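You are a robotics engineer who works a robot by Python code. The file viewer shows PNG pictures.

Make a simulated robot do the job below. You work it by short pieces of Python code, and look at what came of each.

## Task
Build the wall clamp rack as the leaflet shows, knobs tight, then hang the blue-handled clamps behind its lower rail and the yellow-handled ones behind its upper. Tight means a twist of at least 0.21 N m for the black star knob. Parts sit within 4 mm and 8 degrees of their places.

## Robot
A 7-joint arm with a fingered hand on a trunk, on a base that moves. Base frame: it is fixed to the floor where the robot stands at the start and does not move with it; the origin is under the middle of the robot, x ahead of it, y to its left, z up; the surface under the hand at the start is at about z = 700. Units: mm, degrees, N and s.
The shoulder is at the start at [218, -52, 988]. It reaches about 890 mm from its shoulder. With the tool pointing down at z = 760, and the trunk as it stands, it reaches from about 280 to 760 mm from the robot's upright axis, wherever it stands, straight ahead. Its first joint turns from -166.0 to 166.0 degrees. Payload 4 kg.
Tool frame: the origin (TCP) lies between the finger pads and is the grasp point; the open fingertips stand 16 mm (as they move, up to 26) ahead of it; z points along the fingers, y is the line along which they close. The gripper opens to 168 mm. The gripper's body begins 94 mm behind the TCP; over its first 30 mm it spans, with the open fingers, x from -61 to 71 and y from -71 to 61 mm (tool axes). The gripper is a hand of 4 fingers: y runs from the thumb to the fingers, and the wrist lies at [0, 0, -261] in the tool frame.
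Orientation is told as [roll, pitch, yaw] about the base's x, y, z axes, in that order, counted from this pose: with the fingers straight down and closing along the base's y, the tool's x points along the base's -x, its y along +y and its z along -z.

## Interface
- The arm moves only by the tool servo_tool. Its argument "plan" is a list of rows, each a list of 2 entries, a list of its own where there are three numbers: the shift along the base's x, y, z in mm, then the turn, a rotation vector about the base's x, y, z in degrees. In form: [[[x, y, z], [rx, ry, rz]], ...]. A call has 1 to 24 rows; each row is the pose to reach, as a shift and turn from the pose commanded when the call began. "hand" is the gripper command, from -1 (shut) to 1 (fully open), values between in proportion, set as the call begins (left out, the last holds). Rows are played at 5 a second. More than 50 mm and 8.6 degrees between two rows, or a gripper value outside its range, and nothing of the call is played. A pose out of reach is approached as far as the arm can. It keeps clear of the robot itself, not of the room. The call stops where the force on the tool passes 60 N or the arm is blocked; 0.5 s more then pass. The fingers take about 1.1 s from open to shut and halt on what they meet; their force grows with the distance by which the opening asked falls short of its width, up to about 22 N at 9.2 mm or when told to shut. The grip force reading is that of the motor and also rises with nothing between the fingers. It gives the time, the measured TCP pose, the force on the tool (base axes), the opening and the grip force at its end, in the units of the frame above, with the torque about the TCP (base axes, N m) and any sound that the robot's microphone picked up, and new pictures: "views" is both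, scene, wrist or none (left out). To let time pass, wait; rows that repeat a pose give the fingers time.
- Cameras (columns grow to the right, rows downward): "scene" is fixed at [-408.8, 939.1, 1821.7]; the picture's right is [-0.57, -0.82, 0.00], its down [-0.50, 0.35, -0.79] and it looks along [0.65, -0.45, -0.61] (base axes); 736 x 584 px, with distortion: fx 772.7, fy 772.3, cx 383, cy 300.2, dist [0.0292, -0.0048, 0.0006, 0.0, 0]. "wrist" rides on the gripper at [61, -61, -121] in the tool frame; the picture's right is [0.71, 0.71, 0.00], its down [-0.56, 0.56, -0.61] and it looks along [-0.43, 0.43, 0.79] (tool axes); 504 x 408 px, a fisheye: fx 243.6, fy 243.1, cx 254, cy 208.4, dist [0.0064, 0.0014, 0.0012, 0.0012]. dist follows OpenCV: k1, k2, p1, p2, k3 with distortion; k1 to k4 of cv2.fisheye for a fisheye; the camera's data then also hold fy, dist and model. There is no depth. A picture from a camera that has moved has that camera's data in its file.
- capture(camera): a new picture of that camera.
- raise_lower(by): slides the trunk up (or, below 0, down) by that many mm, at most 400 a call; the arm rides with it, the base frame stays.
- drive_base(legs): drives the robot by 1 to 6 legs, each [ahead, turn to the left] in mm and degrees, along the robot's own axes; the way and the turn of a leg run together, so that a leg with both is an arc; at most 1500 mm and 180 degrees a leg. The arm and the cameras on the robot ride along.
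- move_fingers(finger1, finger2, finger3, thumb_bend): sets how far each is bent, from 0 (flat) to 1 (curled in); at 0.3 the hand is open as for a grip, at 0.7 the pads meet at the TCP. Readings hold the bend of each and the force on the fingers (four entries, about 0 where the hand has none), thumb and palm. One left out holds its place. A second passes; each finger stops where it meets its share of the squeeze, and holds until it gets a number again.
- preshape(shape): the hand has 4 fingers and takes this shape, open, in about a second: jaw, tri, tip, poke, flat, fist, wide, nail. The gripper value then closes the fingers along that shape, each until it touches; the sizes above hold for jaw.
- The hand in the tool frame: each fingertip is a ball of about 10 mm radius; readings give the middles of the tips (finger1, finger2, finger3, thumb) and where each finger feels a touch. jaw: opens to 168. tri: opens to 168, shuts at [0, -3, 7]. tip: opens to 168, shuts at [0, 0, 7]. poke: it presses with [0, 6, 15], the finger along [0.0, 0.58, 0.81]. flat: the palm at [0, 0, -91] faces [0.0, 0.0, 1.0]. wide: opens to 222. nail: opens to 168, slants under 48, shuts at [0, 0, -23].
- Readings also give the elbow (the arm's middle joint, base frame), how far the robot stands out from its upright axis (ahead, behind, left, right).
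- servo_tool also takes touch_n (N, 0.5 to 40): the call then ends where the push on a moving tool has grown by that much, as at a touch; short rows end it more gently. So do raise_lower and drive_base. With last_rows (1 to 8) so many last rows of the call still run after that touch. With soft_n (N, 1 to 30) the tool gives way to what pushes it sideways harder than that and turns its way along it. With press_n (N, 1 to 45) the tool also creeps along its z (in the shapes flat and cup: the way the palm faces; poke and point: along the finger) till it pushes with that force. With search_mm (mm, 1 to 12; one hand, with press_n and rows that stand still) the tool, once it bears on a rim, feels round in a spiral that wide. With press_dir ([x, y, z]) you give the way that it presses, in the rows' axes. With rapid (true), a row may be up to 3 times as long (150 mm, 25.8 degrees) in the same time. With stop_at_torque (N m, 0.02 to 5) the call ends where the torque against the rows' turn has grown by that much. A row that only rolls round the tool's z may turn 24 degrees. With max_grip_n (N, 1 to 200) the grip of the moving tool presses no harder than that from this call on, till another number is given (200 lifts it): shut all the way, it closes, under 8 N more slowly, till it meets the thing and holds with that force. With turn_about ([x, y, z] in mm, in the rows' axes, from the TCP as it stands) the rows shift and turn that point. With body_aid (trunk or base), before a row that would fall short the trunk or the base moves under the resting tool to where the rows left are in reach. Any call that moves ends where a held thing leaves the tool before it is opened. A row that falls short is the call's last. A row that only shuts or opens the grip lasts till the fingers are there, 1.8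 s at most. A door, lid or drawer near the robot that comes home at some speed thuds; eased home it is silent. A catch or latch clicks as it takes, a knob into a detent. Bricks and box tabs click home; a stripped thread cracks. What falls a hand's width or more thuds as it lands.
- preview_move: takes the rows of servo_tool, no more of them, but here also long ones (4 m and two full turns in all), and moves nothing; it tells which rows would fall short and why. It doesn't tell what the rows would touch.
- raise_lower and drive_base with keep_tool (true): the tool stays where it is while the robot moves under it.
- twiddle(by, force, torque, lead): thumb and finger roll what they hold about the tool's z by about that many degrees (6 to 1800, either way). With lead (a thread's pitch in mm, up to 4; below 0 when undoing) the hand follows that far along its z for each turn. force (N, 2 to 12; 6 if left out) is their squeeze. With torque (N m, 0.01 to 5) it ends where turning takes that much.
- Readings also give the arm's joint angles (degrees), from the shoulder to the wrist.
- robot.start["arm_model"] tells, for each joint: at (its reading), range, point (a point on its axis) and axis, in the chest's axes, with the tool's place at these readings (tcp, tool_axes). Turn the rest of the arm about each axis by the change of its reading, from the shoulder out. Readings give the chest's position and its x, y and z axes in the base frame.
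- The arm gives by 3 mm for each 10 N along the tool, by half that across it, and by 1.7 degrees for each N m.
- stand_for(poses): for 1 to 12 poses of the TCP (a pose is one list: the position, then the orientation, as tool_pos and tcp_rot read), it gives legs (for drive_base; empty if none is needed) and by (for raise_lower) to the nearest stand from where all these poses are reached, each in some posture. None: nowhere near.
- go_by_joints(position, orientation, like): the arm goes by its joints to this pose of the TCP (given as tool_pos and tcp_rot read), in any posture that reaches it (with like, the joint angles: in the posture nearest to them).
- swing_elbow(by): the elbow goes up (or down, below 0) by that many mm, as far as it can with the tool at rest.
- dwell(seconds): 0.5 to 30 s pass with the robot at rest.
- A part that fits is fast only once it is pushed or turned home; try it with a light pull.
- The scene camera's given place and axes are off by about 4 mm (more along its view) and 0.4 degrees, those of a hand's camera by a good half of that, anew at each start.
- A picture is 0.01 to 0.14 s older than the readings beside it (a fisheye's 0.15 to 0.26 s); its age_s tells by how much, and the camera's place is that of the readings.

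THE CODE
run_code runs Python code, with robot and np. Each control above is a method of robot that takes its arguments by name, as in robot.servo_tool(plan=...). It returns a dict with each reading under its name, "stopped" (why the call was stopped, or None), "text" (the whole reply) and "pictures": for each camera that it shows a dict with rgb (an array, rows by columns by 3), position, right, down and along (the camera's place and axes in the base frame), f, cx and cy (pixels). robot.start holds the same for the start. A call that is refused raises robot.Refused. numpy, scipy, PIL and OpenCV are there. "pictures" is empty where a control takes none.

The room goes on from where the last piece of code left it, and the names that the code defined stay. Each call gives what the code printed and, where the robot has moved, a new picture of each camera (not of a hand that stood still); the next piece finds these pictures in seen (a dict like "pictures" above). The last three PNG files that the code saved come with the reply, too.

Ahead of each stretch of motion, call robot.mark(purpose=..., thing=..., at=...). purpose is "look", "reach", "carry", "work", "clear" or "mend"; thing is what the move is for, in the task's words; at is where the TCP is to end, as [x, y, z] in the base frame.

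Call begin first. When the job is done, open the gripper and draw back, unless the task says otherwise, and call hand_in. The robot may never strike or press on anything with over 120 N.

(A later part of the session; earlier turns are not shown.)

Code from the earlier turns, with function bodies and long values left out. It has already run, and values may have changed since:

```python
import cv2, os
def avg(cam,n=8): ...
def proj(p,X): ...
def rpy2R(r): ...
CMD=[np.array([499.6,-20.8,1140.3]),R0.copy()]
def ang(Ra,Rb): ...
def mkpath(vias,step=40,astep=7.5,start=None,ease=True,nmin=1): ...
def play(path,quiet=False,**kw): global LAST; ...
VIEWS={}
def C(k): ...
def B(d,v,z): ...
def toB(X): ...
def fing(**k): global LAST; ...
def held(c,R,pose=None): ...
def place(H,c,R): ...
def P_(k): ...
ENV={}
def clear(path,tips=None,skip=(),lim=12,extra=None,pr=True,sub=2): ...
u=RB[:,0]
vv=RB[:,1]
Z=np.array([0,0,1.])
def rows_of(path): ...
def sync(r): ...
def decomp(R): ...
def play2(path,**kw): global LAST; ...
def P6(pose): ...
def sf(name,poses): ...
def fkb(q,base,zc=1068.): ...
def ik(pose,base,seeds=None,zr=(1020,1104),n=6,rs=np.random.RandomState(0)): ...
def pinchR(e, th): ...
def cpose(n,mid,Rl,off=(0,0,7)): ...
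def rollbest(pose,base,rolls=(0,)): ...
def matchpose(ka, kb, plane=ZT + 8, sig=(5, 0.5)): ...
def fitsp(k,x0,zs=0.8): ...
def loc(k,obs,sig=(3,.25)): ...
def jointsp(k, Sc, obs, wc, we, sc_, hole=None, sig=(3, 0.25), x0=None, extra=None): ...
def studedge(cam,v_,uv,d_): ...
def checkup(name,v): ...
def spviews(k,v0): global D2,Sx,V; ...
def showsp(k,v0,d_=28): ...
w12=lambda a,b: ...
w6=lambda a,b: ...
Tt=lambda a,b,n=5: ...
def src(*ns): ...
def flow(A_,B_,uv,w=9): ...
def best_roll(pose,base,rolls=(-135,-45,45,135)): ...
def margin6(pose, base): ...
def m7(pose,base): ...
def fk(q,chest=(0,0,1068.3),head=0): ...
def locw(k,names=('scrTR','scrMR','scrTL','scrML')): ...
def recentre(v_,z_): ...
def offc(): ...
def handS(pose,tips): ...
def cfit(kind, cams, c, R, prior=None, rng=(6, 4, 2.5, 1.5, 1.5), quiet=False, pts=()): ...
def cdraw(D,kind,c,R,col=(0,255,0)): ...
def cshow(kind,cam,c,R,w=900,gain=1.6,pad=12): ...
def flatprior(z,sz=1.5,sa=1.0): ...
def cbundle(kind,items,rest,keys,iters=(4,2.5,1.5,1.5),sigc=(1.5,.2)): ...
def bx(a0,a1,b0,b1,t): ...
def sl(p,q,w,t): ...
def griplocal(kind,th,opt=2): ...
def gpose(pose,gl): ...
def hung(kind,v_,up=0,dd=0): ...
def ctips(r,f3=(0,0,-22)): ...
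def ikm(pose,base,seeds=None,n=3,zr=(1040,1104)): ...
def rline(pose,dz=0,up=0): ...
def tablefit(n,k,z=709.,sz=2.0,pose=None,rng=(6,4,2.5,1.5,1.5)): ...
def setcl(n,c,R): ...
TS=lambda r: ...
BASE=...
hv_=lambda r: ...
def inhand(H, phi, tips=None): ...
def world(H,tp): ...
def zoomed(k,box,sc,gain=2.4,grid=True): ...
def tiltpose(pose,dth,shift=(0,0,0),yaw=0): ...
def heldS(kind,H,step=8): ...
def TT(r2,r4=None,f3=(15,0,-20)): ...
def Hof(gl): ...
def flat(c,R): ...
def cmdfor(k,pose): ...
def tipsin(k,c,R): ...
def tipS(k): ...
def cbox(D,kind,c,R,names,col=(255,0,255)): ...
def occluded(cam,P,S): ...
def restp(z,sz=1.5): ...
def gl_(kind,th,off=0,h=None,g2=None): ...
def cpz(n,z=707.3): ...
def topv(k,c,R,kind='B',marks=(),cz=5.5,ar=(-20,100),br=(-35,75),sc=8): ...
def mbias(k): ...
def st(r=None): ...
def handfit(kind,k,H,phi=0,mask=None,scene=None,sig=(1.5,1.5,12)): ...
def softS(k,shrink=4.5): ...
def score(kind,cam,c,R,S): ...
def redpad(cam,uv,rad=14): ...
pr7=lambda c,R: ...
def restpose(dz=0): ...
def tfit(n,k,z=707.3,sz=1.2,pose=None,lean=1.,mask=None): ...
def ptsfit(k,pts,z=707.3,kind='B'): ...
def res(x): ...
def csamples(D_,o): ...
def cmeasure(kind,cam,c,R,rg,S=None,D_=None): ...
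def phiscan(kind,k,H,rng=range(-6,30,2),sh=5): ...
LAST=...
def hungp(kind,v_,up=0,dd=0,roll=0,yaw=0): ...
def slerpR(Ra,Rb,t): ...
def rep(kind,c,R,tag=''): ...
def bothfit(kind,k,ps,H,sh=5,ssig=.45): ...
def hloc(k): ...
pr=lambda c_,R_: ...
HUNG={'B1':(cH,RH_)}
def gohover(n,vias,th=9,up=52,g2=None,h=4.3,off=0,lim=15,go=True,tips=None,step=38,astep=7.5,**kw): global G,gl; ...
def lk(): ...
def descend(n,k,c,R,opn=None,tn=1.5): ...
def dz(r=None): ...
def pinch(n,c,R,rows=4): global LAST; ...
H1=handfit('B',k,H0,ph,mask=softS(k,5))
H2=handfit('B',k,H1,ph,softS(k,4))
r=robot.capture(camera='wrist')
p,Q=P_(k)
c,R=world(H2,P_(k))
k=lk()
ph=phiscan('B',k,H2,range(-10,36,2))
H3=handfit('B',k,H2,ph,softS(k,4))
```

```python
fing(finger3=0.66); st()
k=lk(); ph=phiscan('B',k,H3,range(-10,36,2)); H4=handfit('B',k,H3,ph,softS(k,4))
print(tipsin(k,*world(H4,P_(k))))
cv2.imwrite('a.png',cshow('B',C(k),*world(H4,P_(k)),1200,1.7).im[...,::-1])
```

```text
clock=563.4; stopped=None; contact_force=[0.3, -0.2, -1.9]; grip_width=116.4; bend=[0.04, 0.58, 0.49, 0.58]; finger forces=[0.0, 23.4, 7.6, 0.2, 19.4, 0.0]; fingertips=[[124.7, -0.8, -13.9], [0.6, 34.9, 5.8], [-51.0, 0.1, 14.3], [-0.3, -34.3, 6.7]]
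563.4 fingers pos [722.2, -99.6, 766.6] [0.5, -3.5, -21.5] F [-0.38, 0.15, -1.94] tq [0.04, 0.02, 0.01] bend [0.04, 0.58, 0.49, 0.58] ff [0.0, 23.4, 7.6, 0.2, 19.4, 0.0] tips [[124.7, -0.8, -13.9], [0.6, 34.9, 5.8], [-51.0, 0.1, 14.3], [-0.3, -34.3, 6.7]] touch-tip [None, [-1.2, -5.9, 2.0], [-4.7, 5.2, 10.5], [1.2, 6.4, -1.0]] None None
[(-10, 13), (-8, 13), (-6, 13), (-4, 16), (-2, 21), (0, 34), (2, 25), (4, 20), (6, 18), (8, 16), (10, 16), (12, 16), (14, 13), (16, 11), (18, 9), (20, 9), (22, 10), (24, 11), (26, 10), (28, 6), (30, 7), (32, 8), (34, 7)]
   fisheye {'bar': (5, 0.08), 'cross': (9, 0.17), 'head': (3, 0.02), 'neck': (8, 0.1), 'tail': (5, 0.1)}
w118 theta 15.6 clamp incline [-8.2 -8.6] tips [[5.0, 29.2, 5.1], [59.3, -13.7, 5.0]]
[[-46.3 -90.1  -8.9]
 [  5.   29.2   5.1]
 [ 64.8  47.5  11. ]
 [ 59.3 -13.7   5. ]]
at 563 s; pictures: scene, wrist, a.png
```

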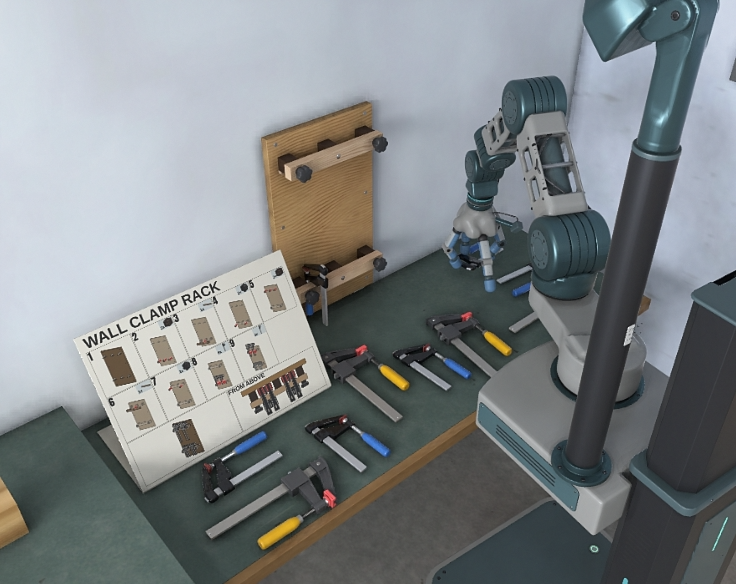

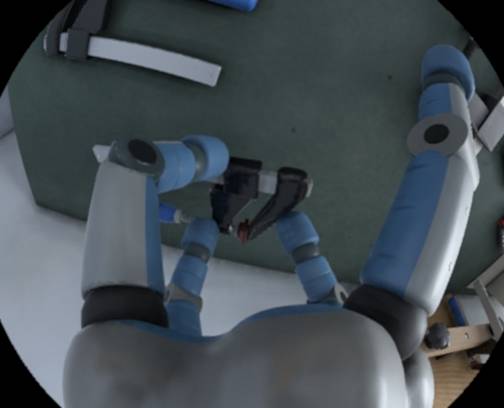

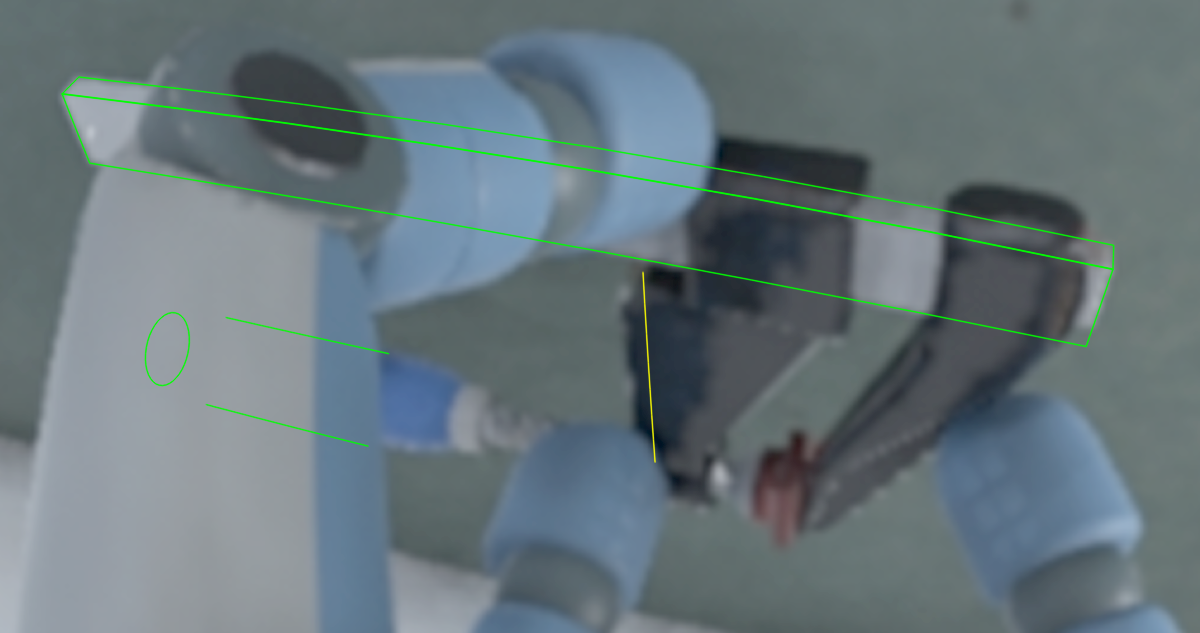

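```python
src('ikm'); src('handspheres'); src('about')
print(HUNG['B1'][0], [n for n in ENV])
tp0=np.array(LAST['fingertips'])
for ph in (0,8,13,18):
  Hf=inhand(H4,ph)
  for v_,up in((52,113),(52,84),(18,84),(47,0)):
    A=place(Hf,*hungp('B',v_,up,0,-3 if up==0 else 0,-3))
    c,R=world(H4,A); 
    tips=tp0.copy()
    if up==0: tips[2]=[-23,0,10.5]
    o=clear([A],tips,lim=20,pr=False)
    print(ph,v_,up,'handle end',toB(c+R@np.array([164.5,57.1,0])).round(1),'tail',toB(c+R@np.array([160,0,0])).round(1),{a:b[:2] for a,b in o.items()},ikm(A) if True else '')
```

```text
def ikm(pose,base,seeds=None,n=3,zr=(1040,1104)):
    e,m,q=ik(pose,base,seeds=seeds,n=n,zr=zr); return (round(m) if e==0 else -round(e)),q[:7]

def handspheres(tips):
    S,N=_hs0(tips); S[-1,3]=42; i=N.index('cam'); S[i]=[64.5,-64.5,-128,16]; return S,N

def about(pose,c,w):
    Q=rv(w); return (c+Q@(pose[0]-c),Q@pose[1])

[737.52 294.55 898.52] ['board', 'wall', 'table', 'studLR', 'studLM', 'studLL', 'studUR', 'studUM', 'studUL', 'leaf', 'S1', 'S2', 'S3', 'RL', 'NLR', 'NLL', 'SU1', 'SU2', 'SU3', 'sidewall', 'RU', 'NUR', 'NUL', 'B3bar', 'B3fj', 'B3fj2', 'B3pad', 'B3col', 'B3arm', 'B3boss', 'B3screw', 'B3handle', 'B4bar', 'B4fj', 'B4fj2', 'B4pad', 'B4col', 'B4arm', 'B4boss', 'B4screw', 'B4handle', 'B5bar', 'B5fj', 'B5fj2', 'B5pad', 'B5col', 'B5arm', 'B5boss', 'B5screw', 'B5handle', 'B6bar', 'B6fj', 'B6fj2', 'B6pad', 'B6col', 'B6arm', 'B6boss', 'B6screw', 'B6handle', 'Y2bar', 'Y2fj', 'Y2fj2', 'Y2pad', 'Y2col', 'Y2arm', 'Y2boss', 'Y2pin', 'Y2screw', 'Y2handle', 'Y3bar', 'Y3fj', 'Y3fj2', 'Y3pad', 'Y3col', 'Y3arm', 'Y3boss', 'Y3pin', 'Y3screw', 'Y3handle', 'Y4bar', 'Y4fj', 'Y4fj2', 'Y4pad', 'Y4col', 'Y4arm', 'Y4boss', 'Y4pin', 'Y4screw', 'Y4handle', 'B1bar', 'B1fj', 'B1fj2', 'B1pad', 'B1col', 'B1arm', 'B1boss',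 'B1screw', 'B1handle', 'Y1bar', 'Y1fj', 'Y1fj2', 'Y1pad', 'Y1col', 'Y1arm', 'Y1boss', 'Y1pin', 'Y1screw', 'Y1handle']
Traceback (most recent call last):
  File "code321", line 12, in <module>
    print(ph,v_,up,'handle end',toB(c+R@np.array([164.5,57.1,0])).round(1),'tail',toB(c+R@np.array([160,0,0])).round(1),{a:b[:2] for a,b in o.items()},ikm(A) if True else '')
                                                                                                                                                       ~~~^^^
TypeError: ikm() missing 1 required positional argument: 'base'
at 563 s; pictures: none, as the robot has not moved
```

```python
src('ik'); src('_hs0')
for ph in (0,8,13,18):
  Hf=inhand(H4,ph)
  for v_,up in((52,113),(52,84),(18,84),(47,0)):
    A=place(Hf,*hungp('B',v_,up,0,-3 if up==0 else 0,-3))
    c,R=world(H4,A); 
    tips=tp0.copy()
    if up==0: tips[2]=[-23,0,10.5]
    o=clear([A],tips,lim=20,pr=False)
    print(ph,v_,up,'handle end',toB(c+R@np.array([164.5,57.1,0])).round(1),'tail',toB(c+R@np.array([160,0,0])).round(1),{a:b[:2] for a,b in o.items()},ikm(A,BASE))
```

```text
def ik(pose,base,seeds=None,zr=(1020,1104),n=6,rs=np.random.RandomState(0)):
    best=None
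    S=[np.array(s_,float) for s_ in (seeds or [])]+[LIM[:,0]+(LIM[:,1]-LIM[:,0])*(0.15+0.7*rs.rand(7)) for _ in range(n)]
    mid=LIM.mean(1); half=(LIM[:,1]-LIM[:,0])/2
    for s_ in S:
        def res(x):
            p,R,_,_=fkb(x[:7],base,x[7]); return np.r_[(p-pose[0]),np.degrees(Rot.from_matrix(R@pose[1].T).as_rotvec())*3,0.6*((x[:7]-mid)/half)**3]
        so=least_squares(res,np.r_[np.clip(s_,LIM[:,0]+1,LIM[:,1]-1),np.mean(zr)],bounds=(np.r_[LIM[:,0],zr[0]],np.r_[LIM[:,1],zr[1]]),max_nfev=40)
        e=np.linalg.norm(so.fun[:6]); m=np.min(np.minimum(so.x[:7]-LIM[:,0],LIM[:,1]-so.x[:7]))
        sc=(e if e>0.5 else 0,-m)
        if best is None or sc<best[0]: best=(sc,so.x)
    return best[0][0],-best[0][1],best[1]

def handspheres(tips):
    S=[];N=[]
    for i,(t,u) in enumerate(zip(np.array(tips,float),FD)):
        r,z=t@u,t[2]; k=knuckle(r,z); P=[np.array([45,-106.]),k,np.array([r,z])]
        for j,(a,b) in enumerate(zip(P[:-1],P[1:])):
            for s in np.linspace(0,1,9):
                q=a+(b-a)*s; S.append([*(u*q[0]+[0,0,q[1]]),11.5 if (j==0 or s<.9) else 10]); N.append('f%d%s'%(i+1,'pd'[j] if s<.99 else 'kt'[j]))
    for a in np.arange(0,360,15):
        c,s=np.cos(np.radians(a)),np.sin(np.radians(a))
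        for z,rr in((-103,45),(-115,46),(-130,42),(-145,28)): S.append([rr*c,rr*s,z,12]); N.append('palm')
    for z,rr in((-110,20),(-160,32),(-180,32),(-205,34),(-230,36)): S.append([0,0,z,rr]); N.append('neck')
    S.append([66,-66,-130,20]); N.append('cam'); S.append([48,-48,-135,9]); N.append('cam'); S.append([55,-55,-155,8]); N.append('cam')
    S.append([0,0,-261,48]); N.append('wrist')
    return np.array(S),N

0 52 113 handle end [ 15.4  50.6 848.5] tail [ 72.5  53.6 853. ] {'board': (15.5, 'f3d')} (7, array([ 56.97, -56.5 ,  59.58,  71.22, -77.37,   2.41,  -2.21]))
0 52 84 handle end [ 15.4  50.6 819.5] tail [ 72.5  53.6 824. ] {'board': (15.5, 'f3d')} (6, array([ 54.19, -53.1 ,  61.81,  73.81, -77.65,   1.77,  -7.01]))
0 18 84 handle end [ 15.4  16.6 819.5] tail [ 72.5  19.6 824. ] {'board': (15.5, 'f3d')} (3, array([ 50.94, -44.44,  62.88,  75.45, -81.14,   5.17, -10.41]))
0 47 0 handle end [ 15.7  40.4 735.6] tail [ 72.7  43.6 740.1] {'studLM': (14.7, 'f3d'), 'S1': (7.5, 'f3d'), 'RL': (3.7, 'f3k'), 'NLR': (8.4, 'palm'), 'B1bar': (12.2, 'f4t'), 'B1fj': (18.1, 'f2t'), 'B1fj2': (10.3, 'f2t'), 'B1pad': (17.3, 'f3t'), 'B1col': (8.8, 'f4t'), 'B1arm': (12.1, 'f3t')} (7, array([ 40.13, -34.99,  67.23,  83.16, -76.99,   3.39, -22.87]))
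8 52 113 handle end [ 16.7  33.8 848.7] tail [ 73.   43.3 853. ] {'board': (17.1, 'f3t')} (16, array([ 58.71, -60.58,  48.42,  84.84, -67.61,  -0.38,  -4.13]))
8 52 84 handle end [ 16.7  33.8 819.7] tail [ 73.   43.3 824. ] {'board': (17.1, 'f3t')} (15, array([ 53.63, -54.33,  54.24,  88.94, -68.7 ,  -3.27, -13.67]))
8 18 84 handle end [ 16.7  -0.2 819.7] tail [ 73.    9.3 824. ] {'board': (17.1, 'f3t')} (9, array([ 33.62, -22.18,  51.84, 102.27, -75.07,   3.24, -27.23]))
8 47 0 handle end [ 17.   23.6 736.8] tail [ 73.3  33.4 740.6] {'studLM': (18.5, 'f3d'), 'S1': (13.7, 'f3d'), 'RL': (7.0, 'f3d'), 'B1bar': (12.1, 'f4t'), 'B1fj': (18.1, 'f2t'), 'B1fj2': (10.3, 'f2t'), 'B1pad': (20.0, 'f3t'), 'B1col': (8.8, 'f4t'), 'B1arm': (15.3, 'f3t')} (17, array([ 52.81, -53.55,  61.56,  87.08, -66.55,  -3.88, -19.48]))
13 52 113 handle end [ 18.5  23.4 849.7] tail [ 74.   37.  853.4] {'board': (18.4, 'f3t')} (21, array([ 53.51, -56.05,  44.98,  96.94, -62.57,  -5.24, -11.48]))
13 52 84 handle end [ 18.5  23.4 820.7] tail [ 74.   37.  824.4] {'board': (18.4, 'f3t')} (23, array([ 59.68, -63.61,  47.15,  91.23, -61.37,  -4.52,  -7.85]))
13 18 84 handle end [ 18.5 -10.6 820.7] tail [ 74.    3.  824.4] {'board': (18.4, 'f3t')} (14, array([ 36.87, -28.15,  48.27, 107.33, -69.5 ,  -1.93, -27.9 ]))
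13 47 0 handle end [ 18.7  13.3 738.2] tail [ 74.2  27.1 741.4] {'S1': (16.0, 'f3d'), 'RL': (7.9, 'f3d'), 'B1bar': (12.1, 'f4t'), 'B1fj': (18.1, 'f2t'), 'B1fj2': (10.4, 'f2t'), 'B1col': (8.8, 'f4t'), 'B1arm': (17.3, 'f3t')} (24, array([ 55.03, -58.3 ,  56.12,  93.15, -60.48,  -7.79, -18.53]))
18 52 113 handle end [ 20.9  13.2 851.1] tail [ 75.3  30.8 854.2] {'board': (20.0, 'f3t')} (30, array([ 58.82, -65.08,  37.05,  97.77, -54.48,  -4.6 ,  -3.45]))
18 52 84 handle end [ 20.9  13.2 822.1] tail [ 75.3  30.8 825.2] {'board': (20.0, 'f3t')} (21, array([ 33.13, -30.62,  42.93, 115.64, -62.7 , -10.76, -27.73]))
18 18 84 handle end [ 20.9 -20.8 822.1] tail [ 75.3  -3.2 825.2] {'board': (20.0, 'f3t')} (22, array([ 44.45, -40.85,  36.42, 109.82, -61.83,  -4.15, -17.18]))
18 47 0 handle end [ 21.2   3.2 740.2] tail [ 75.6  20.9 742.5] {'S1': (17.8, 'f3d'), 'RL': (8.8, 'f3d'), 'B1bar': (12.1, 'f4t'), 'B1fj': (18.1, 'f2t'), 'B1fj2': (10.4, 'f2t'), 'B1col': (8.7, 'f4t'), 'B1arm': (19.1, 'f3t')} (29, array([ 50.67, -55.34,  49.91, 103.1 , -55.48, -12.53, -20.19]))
at 563 s; pictures: none, as the robot has not moved
```

```python
Hf=inhand(H4,13)
A0=place(Hf,*hungp('B',58,114,8,0,-3))
hs=heldS('B',H4)
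path=mkpath([(CMD[0]+Z*45+u*5,slerpR(CMD[1],A0[1],.06)),(B(165,-95,930),slerpR(CMD[1],A0[1],.5)),(B(100,25,A0[0][2]+6),slerpR(CMD[1],A0[1],.95)),A0],step=28,astep=5.5); path+=[path[-1]]
print(toB(CMD[0]),toB(A0[0]),len(path)); o=clear(path,lim=25,extra=hs)
print(robot.preview_move(plan=rows_of(path[:24]))['text'][:400])
for v_,up in((58,114),(58,90),(55,75),(52,60),(48,45),(44,40)):
    A=place(Hf,*hungp('B',v_,up,0,0,-3)); print(v_,up,{a:b[:2] for a,b in clear([A],lim=9,extra=hs,pr=False).items()})
```

```text
[ 135.6  -322.3   765.74] [ 75.68  48.69 983.4 ] 21
clear {'NLR': (19.1, 'held', np.float64(13.5)), 'RL': (17.3, 'held', 19), 'S1': (20.3, 'held', np.float64(18.5)), 'board': (13.2, 'held', 19), 'B1fj': (9.7, 'held', 20), 'B1bar': (13.7, 'held', 19), 'B1fj2': (15.4, 'held', 19), 'B1col': (13.9, 'held', 19), 'B1pad': (19.5, 'held', 20), 'B1arm': (22.2, 'held', 19), 'B1boss': (24.3, 'held', 19)}
every row is in reach
fingertips at the last pose, as now bent (base frame): [[645.0, 317.0, 1058.0], [762.0, 282.0, 1009.0], [778.0, 266.0, 951.0], [718.0, 279.0, 956.0]]
58 114 {'board': (5.2, 'held')}
58 90 {'board': (5.2, 'held'), 'S1': (8.1, 'held'), 'RL': (4.8, 'held'), 'B1fj': (6.5, 'held')}
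55 75 {'board': (5.2, 'held'), 'S1': (5.0, 'held'), 'RL': (4.7, 'held'), 'B1fj': (7.4, 'held')}
52 60 {'board': (5.2, 'held'), 'S1': (2.0, 'held'), 'RL': (4.8, 'held'), 'B1bar': (6.9, 'f4t'), 'B1fj': (3.5, 'f4t')}
48 45 {'board': (5.2, 'held'), 'S1': (0.1, 'held'), 'RL': (5.1, 'held'), 'B1fj': (6.2, 'held')}
44 40 {'board': (5.2, 'held'), 'studLM': (8.7, 'held'), 'S1': (-2.9, 'held'), 'RL': (5.2, 'held')}
at 563 s; pictures: scene, wrist
```

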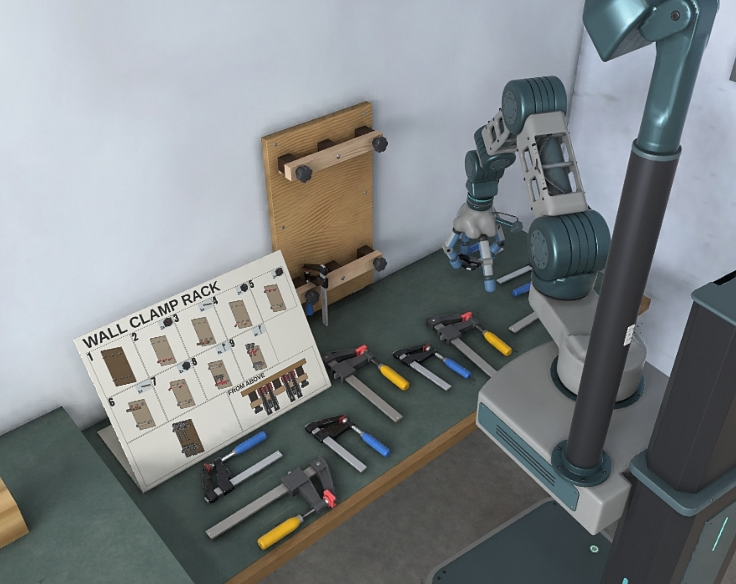

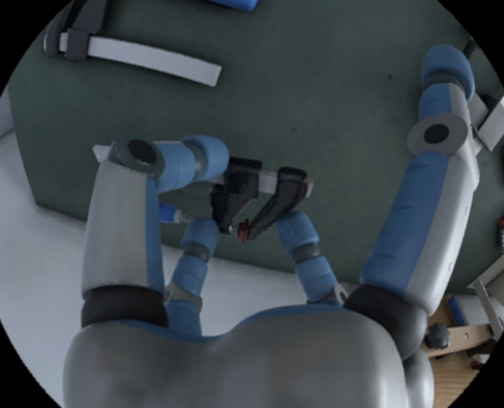

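```python
A0=place(Hf,*hungp('B',50,114,8,0,-3))
path=mkpath([(CMD[0]+Z*45+u*5,slerpR(CMD[1],A0[1],.06)),(B(165,-95,930),slerpR(CMD[1],A0[1],.5)),(B(100,15,A0[0][2]+6),slerpR(CMD[1],A0[1],.95)),A0],step=28,astep=5.5); path+=[path[-1]]
o=clear(path,lim=25,extra=hs); o2=clear(path,lim=15,extra=heldS('B',inhand(H4,18)))
robot.mark(purpose='carry',thing='blue-handled clamp',at=place(Hf,*hungp('B',47))[0].tolist())
play(path,quiet=True); st()
k=lk(); ps=avg('scene')
ph=phiscan('B',k,H4,range(-10,30,2)); H5=handfit('B',k,H4,ph,softS(k,4))
cv2.imwrite('a.png',cshow('B',C(k),*world(H5,P_(k)),1200,1.7).im[...,::-1])
```

```text
clear {'NLR': (18.6, 'held', 14), 'RL': (17.3, 'held', 19), 'S1': (17.9, 'held', 19), 'board': (13.2, 'held', 19), 'B1fj': (17.7, 'held', 20), 'B1bar': (21.2, 'held', 19), 'B1fj2': (22.7, 'held', 20), 'B1col': (21.7, 'held', 20)}
clear {'table': (-1.9, 'held', 0), 'B1fj2': (-4.5, 'held', 20), 'B1pad': (-7.3, 'held', 20), 'B1col': (2.4, 'held', 20), 'B1arm': (-2.9, 'held', 19), 'B1boss': (3.2, 'held', 19), 'B1bar': (6.1, 'held', 20), 'B1fj': (3.4, 'held', 20), 'board': (13.8, 'held', 20)}
567.9 fingers pos [738.7, 267.2, 982.9] [68.2, 33.9, -31.8] F [0.0, 0.7, -2.0] tq [0.0, 0.03, 0.01] bend [0.04, 0.58, 0.49, 0.58] ff [0.0, 24.0, 8.7, 0.1, 19.9, 0.0] tips [[124.7, -0.8, -13.9], [0.6, 34.9, 5.8], [-51.0, 0.1, 14.3], [-0.3, -34.3, 6.7]] touch-tip [None, [-1.6, -5.9, 0.7], [-4.0, 5.0, 9.9], [1.2, 6.7, -1.2]] None None
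[(-10, 16), (-8, 16), (-6, 18), (-4, 21), (-2, 20), (0, 22), (2, 24), (4, 20), (6, 17), (8, 19), (10, 15), (12, 17), (14, 16), (16, 16), (18, 18), (20, 16), (22, 15), (24, 19), (26, 20), (28, 23)]
   fisheye {'bar': (7, 0.37), 'cross': (9, 0.12), 'neck': (8, 0.13), 'tail': (2, 0.29)}
w119 theta 14.9 clamp incline [-56.8   1.2] tips [[5.1, 29.9, 4.4], [59.0, -13.5, 6.0]]
at 568 s; pictures: scene, wrist, a.png
```

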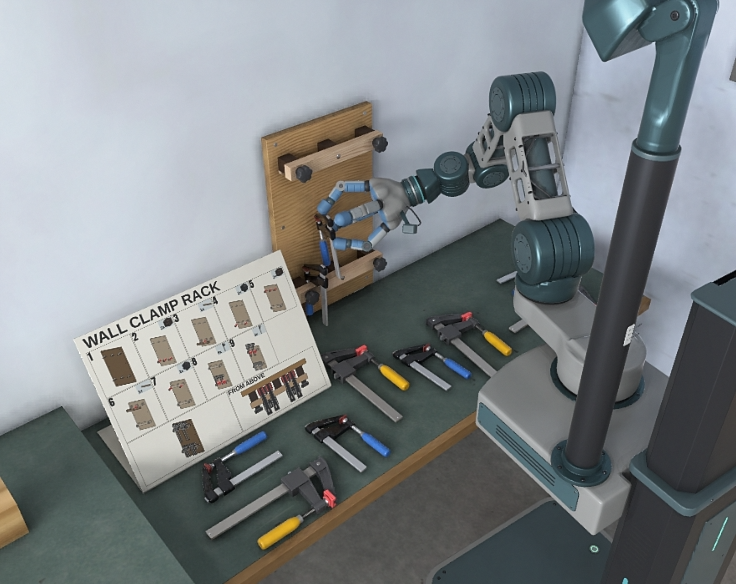

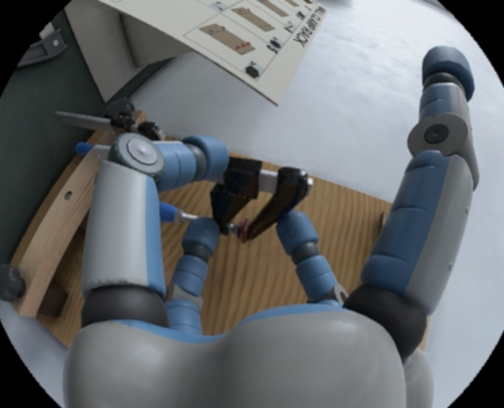

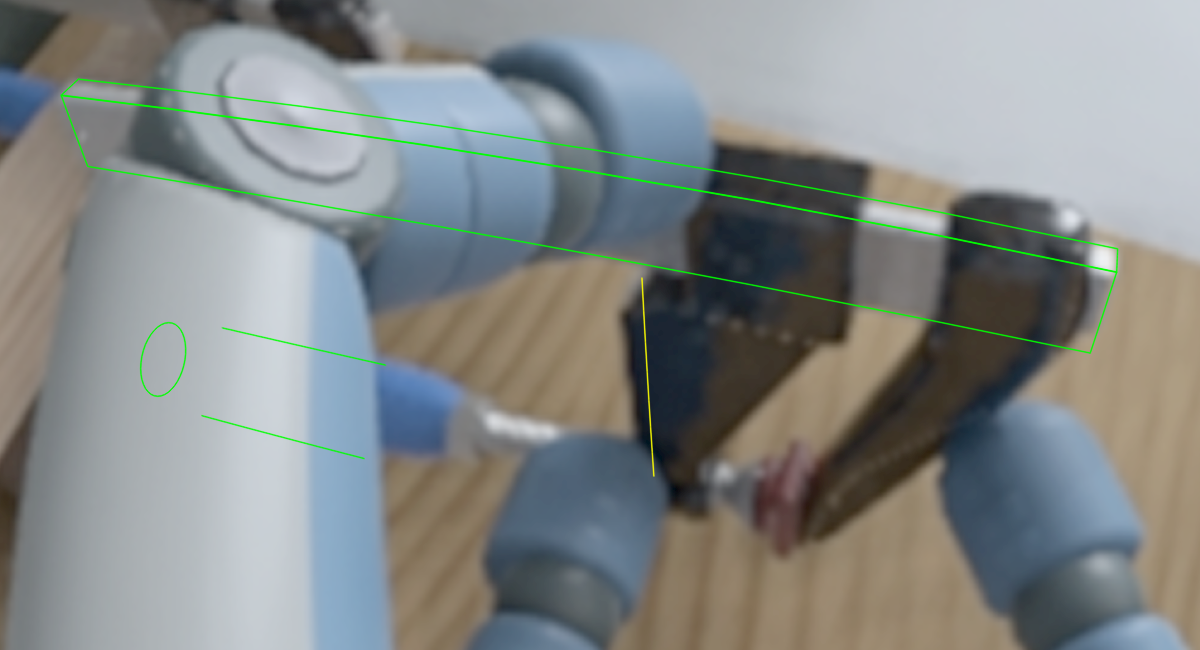

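```python
try: hl=hloc(k); print(hl)
except Exception as e: print('hloc',e)
print('reading',toB(np.array(LAST['tool_pos'])),'cmd',toB(CMD[0]),'P_',toB(P_(k)[0]))
rep('B',*world(H4,P_(k)),'H4')
cB,RB_=bothfit('B',k,ps,H4)
D=cshow('B',C(ps),cB,RB_,800,1.3,pad=30); cv2.imwrite('a.png',D.im[...,::-1])
cv2.imwrite('b.png',cshow('B',C(k),cB,RB_,1000,1.5).im[...,::-1])
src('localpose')
```

```text
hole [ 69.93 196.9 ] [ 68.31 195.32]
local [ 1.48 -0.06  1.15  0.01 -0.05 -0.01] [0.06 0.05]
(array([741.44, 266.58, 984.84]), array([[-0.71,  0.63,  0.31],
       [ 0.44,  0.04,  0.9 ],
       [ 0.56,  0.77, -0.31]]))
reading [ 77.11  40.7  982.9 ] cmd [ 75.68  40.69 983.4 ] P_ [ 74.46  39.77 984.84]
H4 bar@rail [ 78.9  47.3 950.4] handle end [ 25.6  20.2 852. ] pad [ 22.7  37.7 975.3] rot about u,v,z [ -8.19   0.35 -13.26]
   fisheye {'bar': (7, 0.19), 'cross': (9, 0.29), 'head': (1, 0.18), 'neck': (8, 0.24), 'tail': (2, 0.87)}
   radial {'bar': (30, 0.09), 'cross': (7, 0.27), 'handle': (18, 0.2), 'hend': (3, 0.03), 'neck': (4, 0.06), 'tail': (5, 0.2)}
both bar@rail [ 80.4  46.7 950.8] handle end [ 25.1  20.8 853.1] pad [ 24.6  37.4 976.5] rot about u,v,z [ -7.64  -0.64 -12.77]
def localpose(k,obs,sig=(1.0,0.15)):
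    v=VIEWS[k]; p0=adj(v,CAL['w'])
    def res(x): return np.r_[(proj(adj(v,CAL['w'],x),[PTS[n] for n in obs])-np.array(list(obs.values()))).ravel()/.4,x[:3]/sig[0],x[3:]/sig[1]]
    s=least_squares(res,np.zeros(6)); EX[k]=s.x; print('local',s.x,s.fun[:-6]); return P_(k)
at 568 s; pictures: a.png, b.png
```

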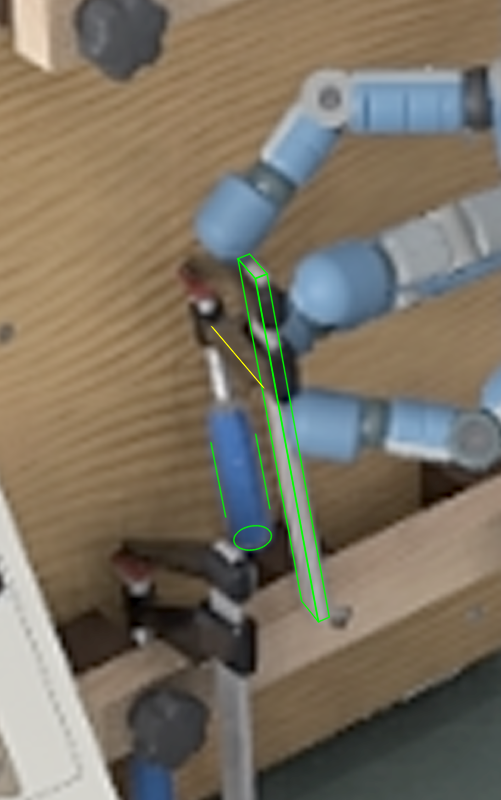

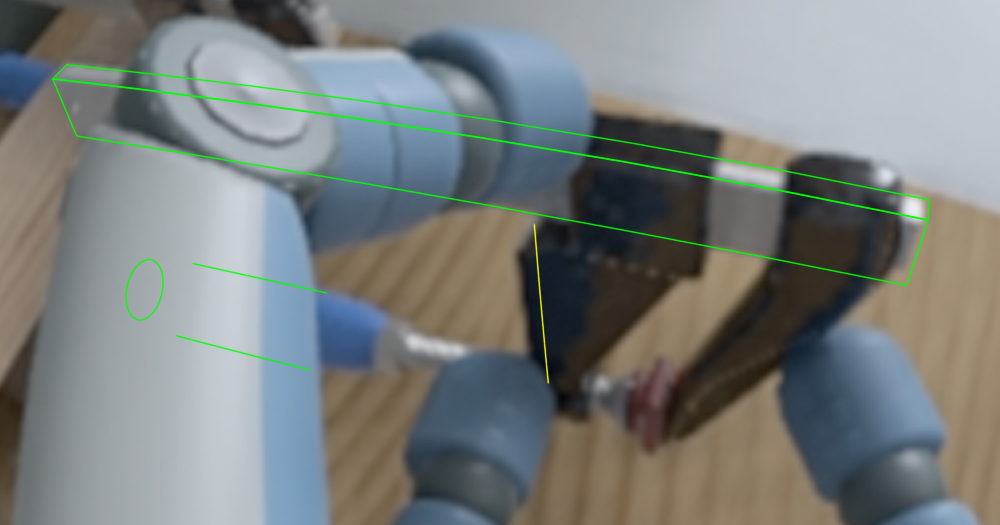

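```python
Pk=P_(k); Hr=held(cB,RB_,Pk); hs=heldS('B',Hr); Hc=held(cB,RB_)
sh=lambda a:u*a[0]+vv*a[1]+Z*a[2]
for a in [(-4,3,-3),(-8,7,-10),(-8,7,-20),(-8,6,-30),(-8,4,-40),(-8,2,-50),(-8,0,-60),(-8,-2,-70),(-8,-4,-70)]:
    print(a,{n:b[:2] for n,b in clear([(Pk[0]+sh(a),Pk[1])],lim=9,extra=hs,pr=False).items()})
print('after pivot')
for ph,dv in((5,-13),(10,-22),(13,-27),(16,-32)):
    h2=heldS('B',inhand(Hr,ph)); P2=(Pk[0]+sh((-8,dv,-70)),Pk[1]); print(ph,dv,{n:b[:2] for n,b in clear([P2],lim=9,extra=h2,pr=False).items()}); rep('B',*world(inhand(Hr,ph),P2))
print(ENV['S1'],ENV['S2'],ENV['S3'])
```

```text
(-4, 3, -3) {}
(-8, 7, -10) {}
(-8, 7, -20) {'S1': (8.3, 'held'), 'RL': (-0.8, 'held')}
(-8, 6, -30) {'S1': (5.4, 'held'), 'RL': (-10.0, 'held')}
(-8, 4, -40) {'S1': (3.4, 'held'), 'RL': (-10.0, 'held')}
(-8, 2, -50) {'S1': (1.5, 'held'), 'RL': (-10.0, 'held')}
(-8, 0, -60) {'S1': (0.4, 'held'), 'RL': (-10.0, 'held')}
(-8, -2, -70) {'S1': (-0.6, 'held'), 'RL': (-10.0, 'held')}
(-8, -4, -70) {'S1': (-2.5, 'held'), 'RL': (-10.0, 'held')}
after pivot
5 -13 {'studLM': (8.5, 'held'), 'S1': (-2.7, 'held'), 'RL': (-8.7, 'held')}
 bar@rail [ 88.4  34.9 880.9] handle end [ 31.4  18.2 782.2] pad [ 32.2  28.  906.4] rot about u,v,z [-4.5  -0.72 -8.88]
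10 -22 {'studLM': (7.7, 'held'), 'S1': (-2.6, 'held'), 'RL': (-8.0, 'held')}
 bar@rail [ 88.6  27.  881. ] handle end [ 30.4  19.6 781.9] pad [ 32.   22.7 906.4] rot about u,v,z [-1.36 -0.81 -4.99]
13 -27 {'studLM': (7.7, 'held'), 'S1': (-2.4, 'held'), 'RL': (-7.9, 'held')}
 bar@rail [ 88.7  22.7 881.1] handle end [ 30.1  20.9 782. ] pad [ 32.   19.8 906.5] rot about u,v,z [ 0.52 -0.85 -2.66]
16 -32 {'studLM': (7.7, 'held'), 'S1': (-2.8, 'held'), 'RL': (-7.9, 'held')}
 bar@rail [ 88.8  18.4 881.3] handle end [ 30.2  22.2 782.3] pad [ 32.1  17.  906.6] rot about u,v,z [ 2.4  -0.9  -0.32]
('b', array([804.03, 233.66, 821.77]), array([[ 0.99, -0.11,  0.  ],
       [ 0.11,  0.99,  0.  ],
       [ 0.  ,  0.  ,  1.  ]]), array([16., 14., 14.])) ('b', array([814.72, 139.59, 821.77]), array([[ 0.99, -0.11,  0.  ],
       [ 0.11,  0.99,  0.  ],
       [ 0.  ,  0.  ,  1.  ]]), array([15.75, 13.6 , 13.6 ])) ('b', array([793.29, 327.75, 821.46]), array([[ 0.99, -0.11,  0.  ],
       [ 0.11,  0.99,  0.  ],
       [ 0.  ,  0.  ,  1.  ]]), array([15.75, 13.6 , 13.6 ]))
at 568 s; pictures: none, as the robot has not moved
```

```python
sh=lambda a:-u*a[0]+vv*a[1]+Z*a[2]
for a in [(-4,3,-3),(-8,7,-10),(-8,7,-20),(-8,6,-30),(-8,4,-40),(-8,2,-50),(-8,0,-60),(-8,-2,-70),(-8,-4,-70)]:
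    print(a,{n:b[:2] for n,b in clear([(Pk[0]+sh(a),Pk[1])],lim=9,extra=hs,pr=False).items()})
print('after pivot')
for ph,dv in((5,-13),(10,-22),(13,-27),(16,-32)):
    h2=heldS('B',inhand(Hr,ph)); P2=(Pk[0]+sh((-8,dv,-70)),Pk[1]); print(ph,dv,{n:b[:2] for n,b in clear([P2],lim=9,extra=h2,pr=False).items()}); rep('B',*world(inhand(Hr,ph),P2))
p0=CMD[0].copy(); R0=CMD[1].copy()
print(robot.preview_move(plan=rows_of([(p0+sh(a),R0) for a in [(-8,7,-10),(-8,4,-40),(-8,-2,-70),(-8,-32,-70),(-8,-3,-70),(-8,-3,-118)]]))['text'][:200])
```

```text
(-4, 3, -3) {}
(-8, 7, -10) {'board': (6.0, 'held')}
(-8, 7, -20) {'board': (6.0, 'held'), 'S1': (8.3, 'held'), 'RL': (8.0, 'held')}
(-8, 6, -30) {'board': (6.0, 'held'), 'S1': (5.4, 'held'), 'RL': (6.0, 'held')}
(-8, 4, -40) {'board': (6.0, 'held'), 'S1': (3.4, 'held'), 'RL': (6.0, 'held')}
(-8, 2, -50) {'board': (6.0, 'held'), 'S1': (1.4, 'held'), 'RL': (6.0, 'held'), 'B1fj': (7.0, 'f4t')}
(-8, 0, -60) {'board': (6.0, 'held'), 'S1': (0.4, 'held'), 'RL': (6.0, 'held'), 'B1fj': (5.5, 'f4t')}
(-8, -2, -70) {'board': (6.0, 'held'), 'S1': (-0.6, 'held'), 'RL': (6.0, 'held'), 'B1fj': (7.6, 'f4t')}
(-8, -4, -70) {'board': (6.0, 'held'), 'S1': (-2.6, 'held'), 'RL': (6.0, 'held')}
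after pivot
5 -13 {'board': (5.8, 'held'), 'studLM': (8.5, 'held'), 'S1': (-2.7, 'held'), 'RL': (7.3, 'held')}
 bar@rail [ 72.4  34.9 880.9] handle end [ 15.4  18.2 782.2] pad [ 16.2  28.  906.4] rot about u,v,z [-4.5  -0.72 -8.88]
10 -22 {'board': (5.7, 'held'), 'studLM': (7.7, 'held'), 'S1': (-2.6, 'held'), 'RL': (8.0, 'held')}
 bar@rail [ 72.6  27.  881. ] handle end [ 14.4  19.6 781.9] pad [ 16.   22.7 906.4] rot about u,v,z [-1.36 -0.81 -4.99]
13 -27 {'board': (5.5, 'held'), 'studLM': (7.7, 'held'), 'S1': (-2.3, 'held'), 'RL': (8.1, 'held')}
 bar@rail [ 72.7  22.7 881.1] handle end [ 14.1  20.9 782. ] pad [ 16.   19.8 906.5] rot about u,v,z [ 0.52 -0.85 -2.66]
16 -32 {'board': (5.5, 'held'), 'studLM': (7.7, 'held'), 'S1': (-2.8, 'held'), 'RL': (8.1, 'held')}
 bar@rail [ 72.8  18.4 881.3] handle end [ 14.2  22.2 782.3] pad [ 16.1  17.  906.6] rot about u,v,z [ 2.4  -0.9  -0.32]
every row is in reach
fingertips at the last pose, as now bent (base frame): [[654.0, 307.0, 940.0], [771.0, 272.0, 891.0], [787.0, 255.0, 833.0], [727.0, 269.0, 838.0]]
at 568 s; pictures: scene, wrist
```

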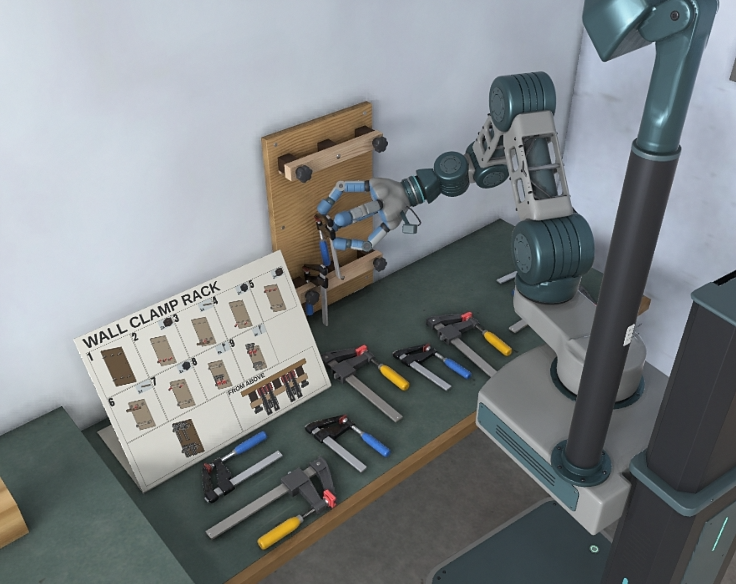

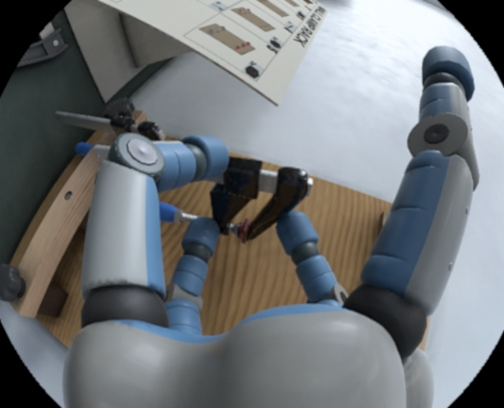

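```python
robot.mark(purpose='carry',thing='blue-handled clamp',at=(p0+sh((-7.5,-3,-115))).tolist())
r=play2([(p0+sh(a),R0) for a in [(-4,3.5,-2),(-7.5,7,-8),(-7.5,7,-17),(-7.5,6.5,-26),(-7.5,5,-35),(-7.5,3.5,-44),(-7.5,2,-53),(-7.5,.5,-62),(-7.5,-1.5,-69)]],touch_n=2.6); st()
if not r['stopped']:
    r=play2([(p0+sh((-7.5,x,-70)),R0) for x in (-5,-8,-11,-14,-17,-20)],touch_n=5); st()
k=lk(); ph=phiscan('B',k,H4,range(-6,24,2)); H5=handfit('B',k,H4,ph,softS(k,4))
cv2.imwrite('a.png',cshow('B',C(k),*world(H5,P_(k)),1200,1.7).im[...,::-1])
```

```text
571.4 None F [ 0.08 -0.21 -1.9 ] tq -0.021 tcp [ 67.61  38.41 914.4 ] fk [ 70.13  39.24 915.19] [109.3 -25.2   4.7] [8.3, 9.5, 48.8, 116.9, -72.2, 3.1, -40.1] [0.0, 24.0, 8.9, 0.0, 19.7, 0.1] None
571.4 fingers pos [748.4, 266.0, 914.4] [68.2, 33.8, -31.8] F [0.1, -0.2, -1.9] tq [0.01, 0.02, 0.02] bend [0.04, 0.58, 0.5, 0.58] ff [0.0, 24.0, 8.9, 0.0, 19.7, 0.1] tips [[124.7, -0.8, -13.9], [0.6, 34.9, 5.8], [-51.0, 0.1, 14.3], [-0.3, -34.3, 6.7]] touch-tip [None, [-2.0, -6.4, 0.9], [-4.2, 4.9, 9.7], [1.6, 6.1, -1.1]] None None
Traceback (most recent call last):
  File "code328", line 4, in <module>
    r=play2([(p0+sh((-7.5,x,-70)),R0) for x in (-5,-8,-11,-14,-17,-20)],touch_n=5); st()
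  File "code108", line 8, in play2
    r=robot.servo_tool(plan=rows_of(path),**kw); LAST=r; LOG.append(r); sync(r)
Refused: row 1 steps farther than a row can; nothing moved
at 571 s; pictures: scene, wrist
```

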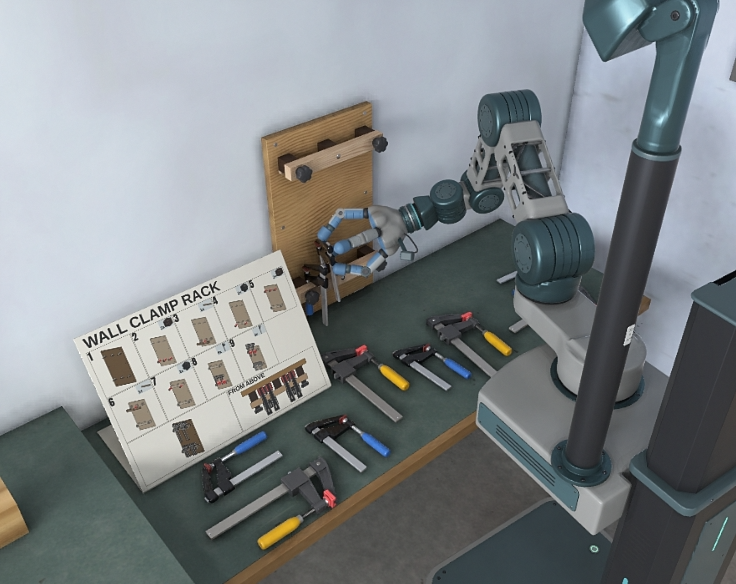

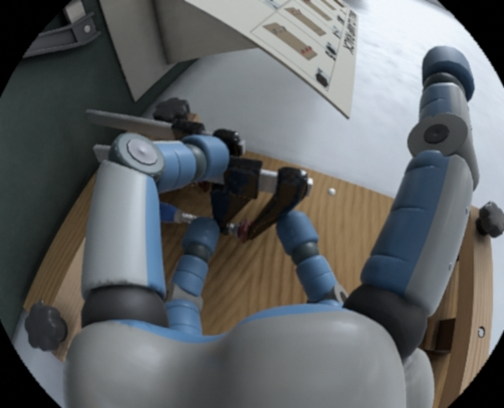

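```python
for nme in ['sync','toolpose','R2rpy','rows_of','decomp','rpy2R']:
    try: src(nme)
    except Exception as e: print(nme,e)
print(CMD,p0,R0,sep='\n')
import types
users={}
for n_,f_ in list(globals().items()):
    if isinstance(f_,types.FunctionType):
        def names(co):
            s=set(co.co_names)
            for c_ in co.co_consts:
                if isinstance(c_,types.CodeType): s|=names(c_)
            return s
        for g_ in names(f_.__code__):
            if g_ in globals() and not callable(globals()[g_]) and not isinstance(globals()[g_],types.ModuleType): users.setdefault(g_,[]).append(n_)
print({a:b[:4] for a,b in users.items()})
```

```text
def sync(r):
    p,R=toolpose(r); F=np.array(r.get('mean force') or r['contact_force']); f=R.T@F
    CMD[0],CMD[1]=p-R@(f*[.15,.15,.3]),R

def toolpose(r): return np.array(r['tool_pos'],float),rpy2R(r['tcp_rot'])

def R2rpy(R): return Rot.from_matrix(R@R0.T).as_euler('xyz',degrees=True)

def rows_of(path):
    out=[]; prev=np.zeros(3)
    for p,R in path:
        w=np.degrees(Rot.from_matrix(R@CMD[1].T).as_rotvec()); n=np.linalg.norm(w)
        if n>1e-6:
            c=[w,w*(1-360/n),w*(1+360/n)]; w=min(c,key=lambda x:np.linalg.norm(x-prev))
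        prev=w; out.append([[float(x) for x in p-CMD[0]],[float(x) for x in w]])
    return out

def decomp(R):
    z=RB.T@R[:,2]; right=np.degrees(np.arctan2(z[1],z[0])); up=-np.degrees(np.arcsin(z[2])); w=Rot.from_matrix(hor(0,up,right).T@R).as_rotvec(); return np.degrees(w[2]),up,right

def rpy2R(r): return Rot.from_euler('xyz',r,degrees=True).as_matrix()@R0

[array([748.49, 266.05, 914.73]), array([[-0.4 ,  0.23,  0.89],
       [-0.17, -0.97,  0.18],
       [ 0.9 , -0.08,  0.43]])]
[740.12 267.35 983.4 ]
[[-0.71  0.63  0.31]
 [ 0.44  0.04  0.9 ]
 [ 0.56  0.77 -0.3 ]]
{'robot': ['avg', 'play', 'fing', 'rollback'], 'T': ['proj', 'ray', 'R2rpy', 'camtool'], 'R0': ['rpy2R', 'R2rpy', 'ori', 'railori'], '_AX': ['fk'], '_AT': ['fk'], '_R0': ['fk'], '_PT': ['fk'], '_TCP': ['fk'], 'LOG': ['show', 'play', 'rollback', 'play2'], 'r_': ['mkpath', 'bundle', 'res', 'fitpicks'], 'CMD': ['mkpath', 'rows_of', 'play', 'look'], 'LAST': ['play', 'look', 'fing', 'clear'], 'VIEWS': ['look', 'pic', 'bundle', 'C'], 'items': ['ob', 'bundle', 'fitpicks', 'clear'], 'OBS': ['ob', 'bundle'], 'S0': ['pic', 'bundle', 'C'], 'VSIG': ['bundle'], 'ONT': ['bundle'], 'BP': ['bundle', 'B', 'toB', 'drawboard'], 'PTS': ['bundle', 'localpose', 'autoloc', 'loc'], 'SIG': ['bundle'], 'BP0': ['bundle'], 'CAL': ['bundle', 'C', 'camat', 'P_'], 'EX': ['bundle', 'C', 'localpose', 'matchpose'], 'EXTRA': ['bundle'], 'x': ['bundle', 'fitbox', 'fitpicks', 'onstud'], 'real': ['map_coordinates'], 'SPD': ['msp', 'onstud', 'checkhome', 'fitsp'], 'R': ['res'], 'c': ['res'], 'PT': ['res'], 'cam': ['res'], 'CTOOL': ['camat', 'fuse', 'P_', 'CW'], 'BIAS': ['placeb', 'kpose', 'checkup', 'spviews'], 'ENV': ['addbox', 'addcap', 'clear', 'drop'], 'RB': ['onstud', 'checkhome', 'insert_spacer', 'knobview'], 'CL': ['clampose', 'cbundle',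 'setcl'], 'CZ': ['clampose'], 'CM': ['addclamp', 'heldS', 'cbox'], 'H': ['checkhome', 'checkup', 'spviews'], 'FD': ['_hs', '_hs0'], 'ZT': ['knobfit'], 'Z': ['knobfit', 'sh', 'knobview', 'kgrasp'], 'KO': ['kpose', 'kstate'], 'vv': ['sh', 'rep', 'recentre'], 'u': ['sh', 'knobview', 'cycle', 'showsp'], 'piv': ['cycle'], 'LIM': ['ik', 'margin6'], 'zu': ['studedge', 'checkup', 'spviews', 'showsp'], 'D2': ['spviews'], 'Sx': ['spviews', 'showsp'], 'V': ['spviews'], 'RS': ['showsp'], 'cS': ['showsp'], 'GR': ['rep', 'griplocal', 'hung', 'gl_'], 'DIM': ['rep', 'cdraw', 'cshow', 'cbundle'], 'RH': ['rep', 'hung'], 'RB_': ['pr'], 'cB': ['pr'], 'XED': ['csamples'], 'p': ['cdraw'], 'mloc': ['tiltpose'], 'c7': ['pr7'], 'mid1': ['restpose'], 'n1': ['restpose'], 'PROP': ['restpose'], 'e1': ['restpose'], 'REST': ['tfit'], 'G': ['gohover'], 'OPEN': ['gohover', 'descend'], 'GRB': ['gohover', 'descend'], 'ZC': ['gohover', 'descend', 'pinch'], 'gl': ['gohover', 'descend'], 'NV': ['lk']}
at 571 s; pictures: none, as the robot has not moved
```

```python
Rq=R0.copy(); R0=np.diag([-1.,1.,-1.]); pq=p0.copy()
print(ang(rpy2R(LAST['tcp_rot']),Rq),ang(VIEWS['w119']['tool'][1],rpy2R([68.2,33.9,-31.8])))
assert ang(rpy2R(LAST['tcp_rot']),Rq)<.5
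sync(LAST); CMD[1]=Rq.copy(); print(CMD[0],pq+sh((-7.5,-1.5,-69)))
r=play2([(pq+sh((-7.5,x,-70)),Rq) for x in (-5,-8,-11,-14,-17,-20)],touch_n=5); st()
k=lk(); ph=phiscan('B',k,H4,range(-6,24,2)); H5=handfit('B',k,H4,ph,softS(k,4))
cv2.imwrite('a.png',cshow('B',C(k),*world(H5,P_(k)),1200,1.7).im[...,::-1])
```

```text
0.24555345306554732 0.0
[748.36 265.97 914.71] [747.74 266.71 914.4 ]
573.1 None F [ 0.38  1.57 -1.6 ] tq -0.058 tcp [ 69.96  21.36 913.1 ] fk [ 71.71  22.4  914.53] [125.7  17.8  64.3] [10.0, 9.9, 49.5, 115.8, -72.9, 5.3, -40.3] [0.1, 18.4, 0.0, 0.1, 23.9, 0.0] None
573.1 fingers pos [748.0, 248.8, 913.1] [68.3, 34.0, -31.7] F [0.2, 1.6, -1.6] tq [0.11, 0.04, 0.04] bend [0.04, 0.58, 0.56, 0.58] ff [0.1, 18.4, 0.0, 0.1, 23.9, 0.0] tips [[124.7, -0.8, -13.9], [0.3, 34.1, 5.4], [-36.5, -0.1, 11.8], [-0.3, -34.3, 6.5]] touch-tip [None, [-1.2, -5.7, 1.3], None, [0.9, 4.8, 2.6]] None None
[(-6, 12), (-4, 14), (-2, 13), (0, 13), (2, 15), (4, 16), (6, 14), (8, 17), (10, 18), (12, 17), (14, 15), (16, 18), (18, 16), (20, 11), (22, 11)]
   fisheye {'bar': (7, 0.17), 'cross': (7, 0.17), 'neck': (3, 0.12), 'tail': (3, 0.41)}
w120 theta 35.3 clamp incline [-57.1   3. ] tips [[6.0, 30.0, 6.2], [57.4, -15.2, 5.6]]
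at 573 s; pictures: scene, wrist, a.png
```

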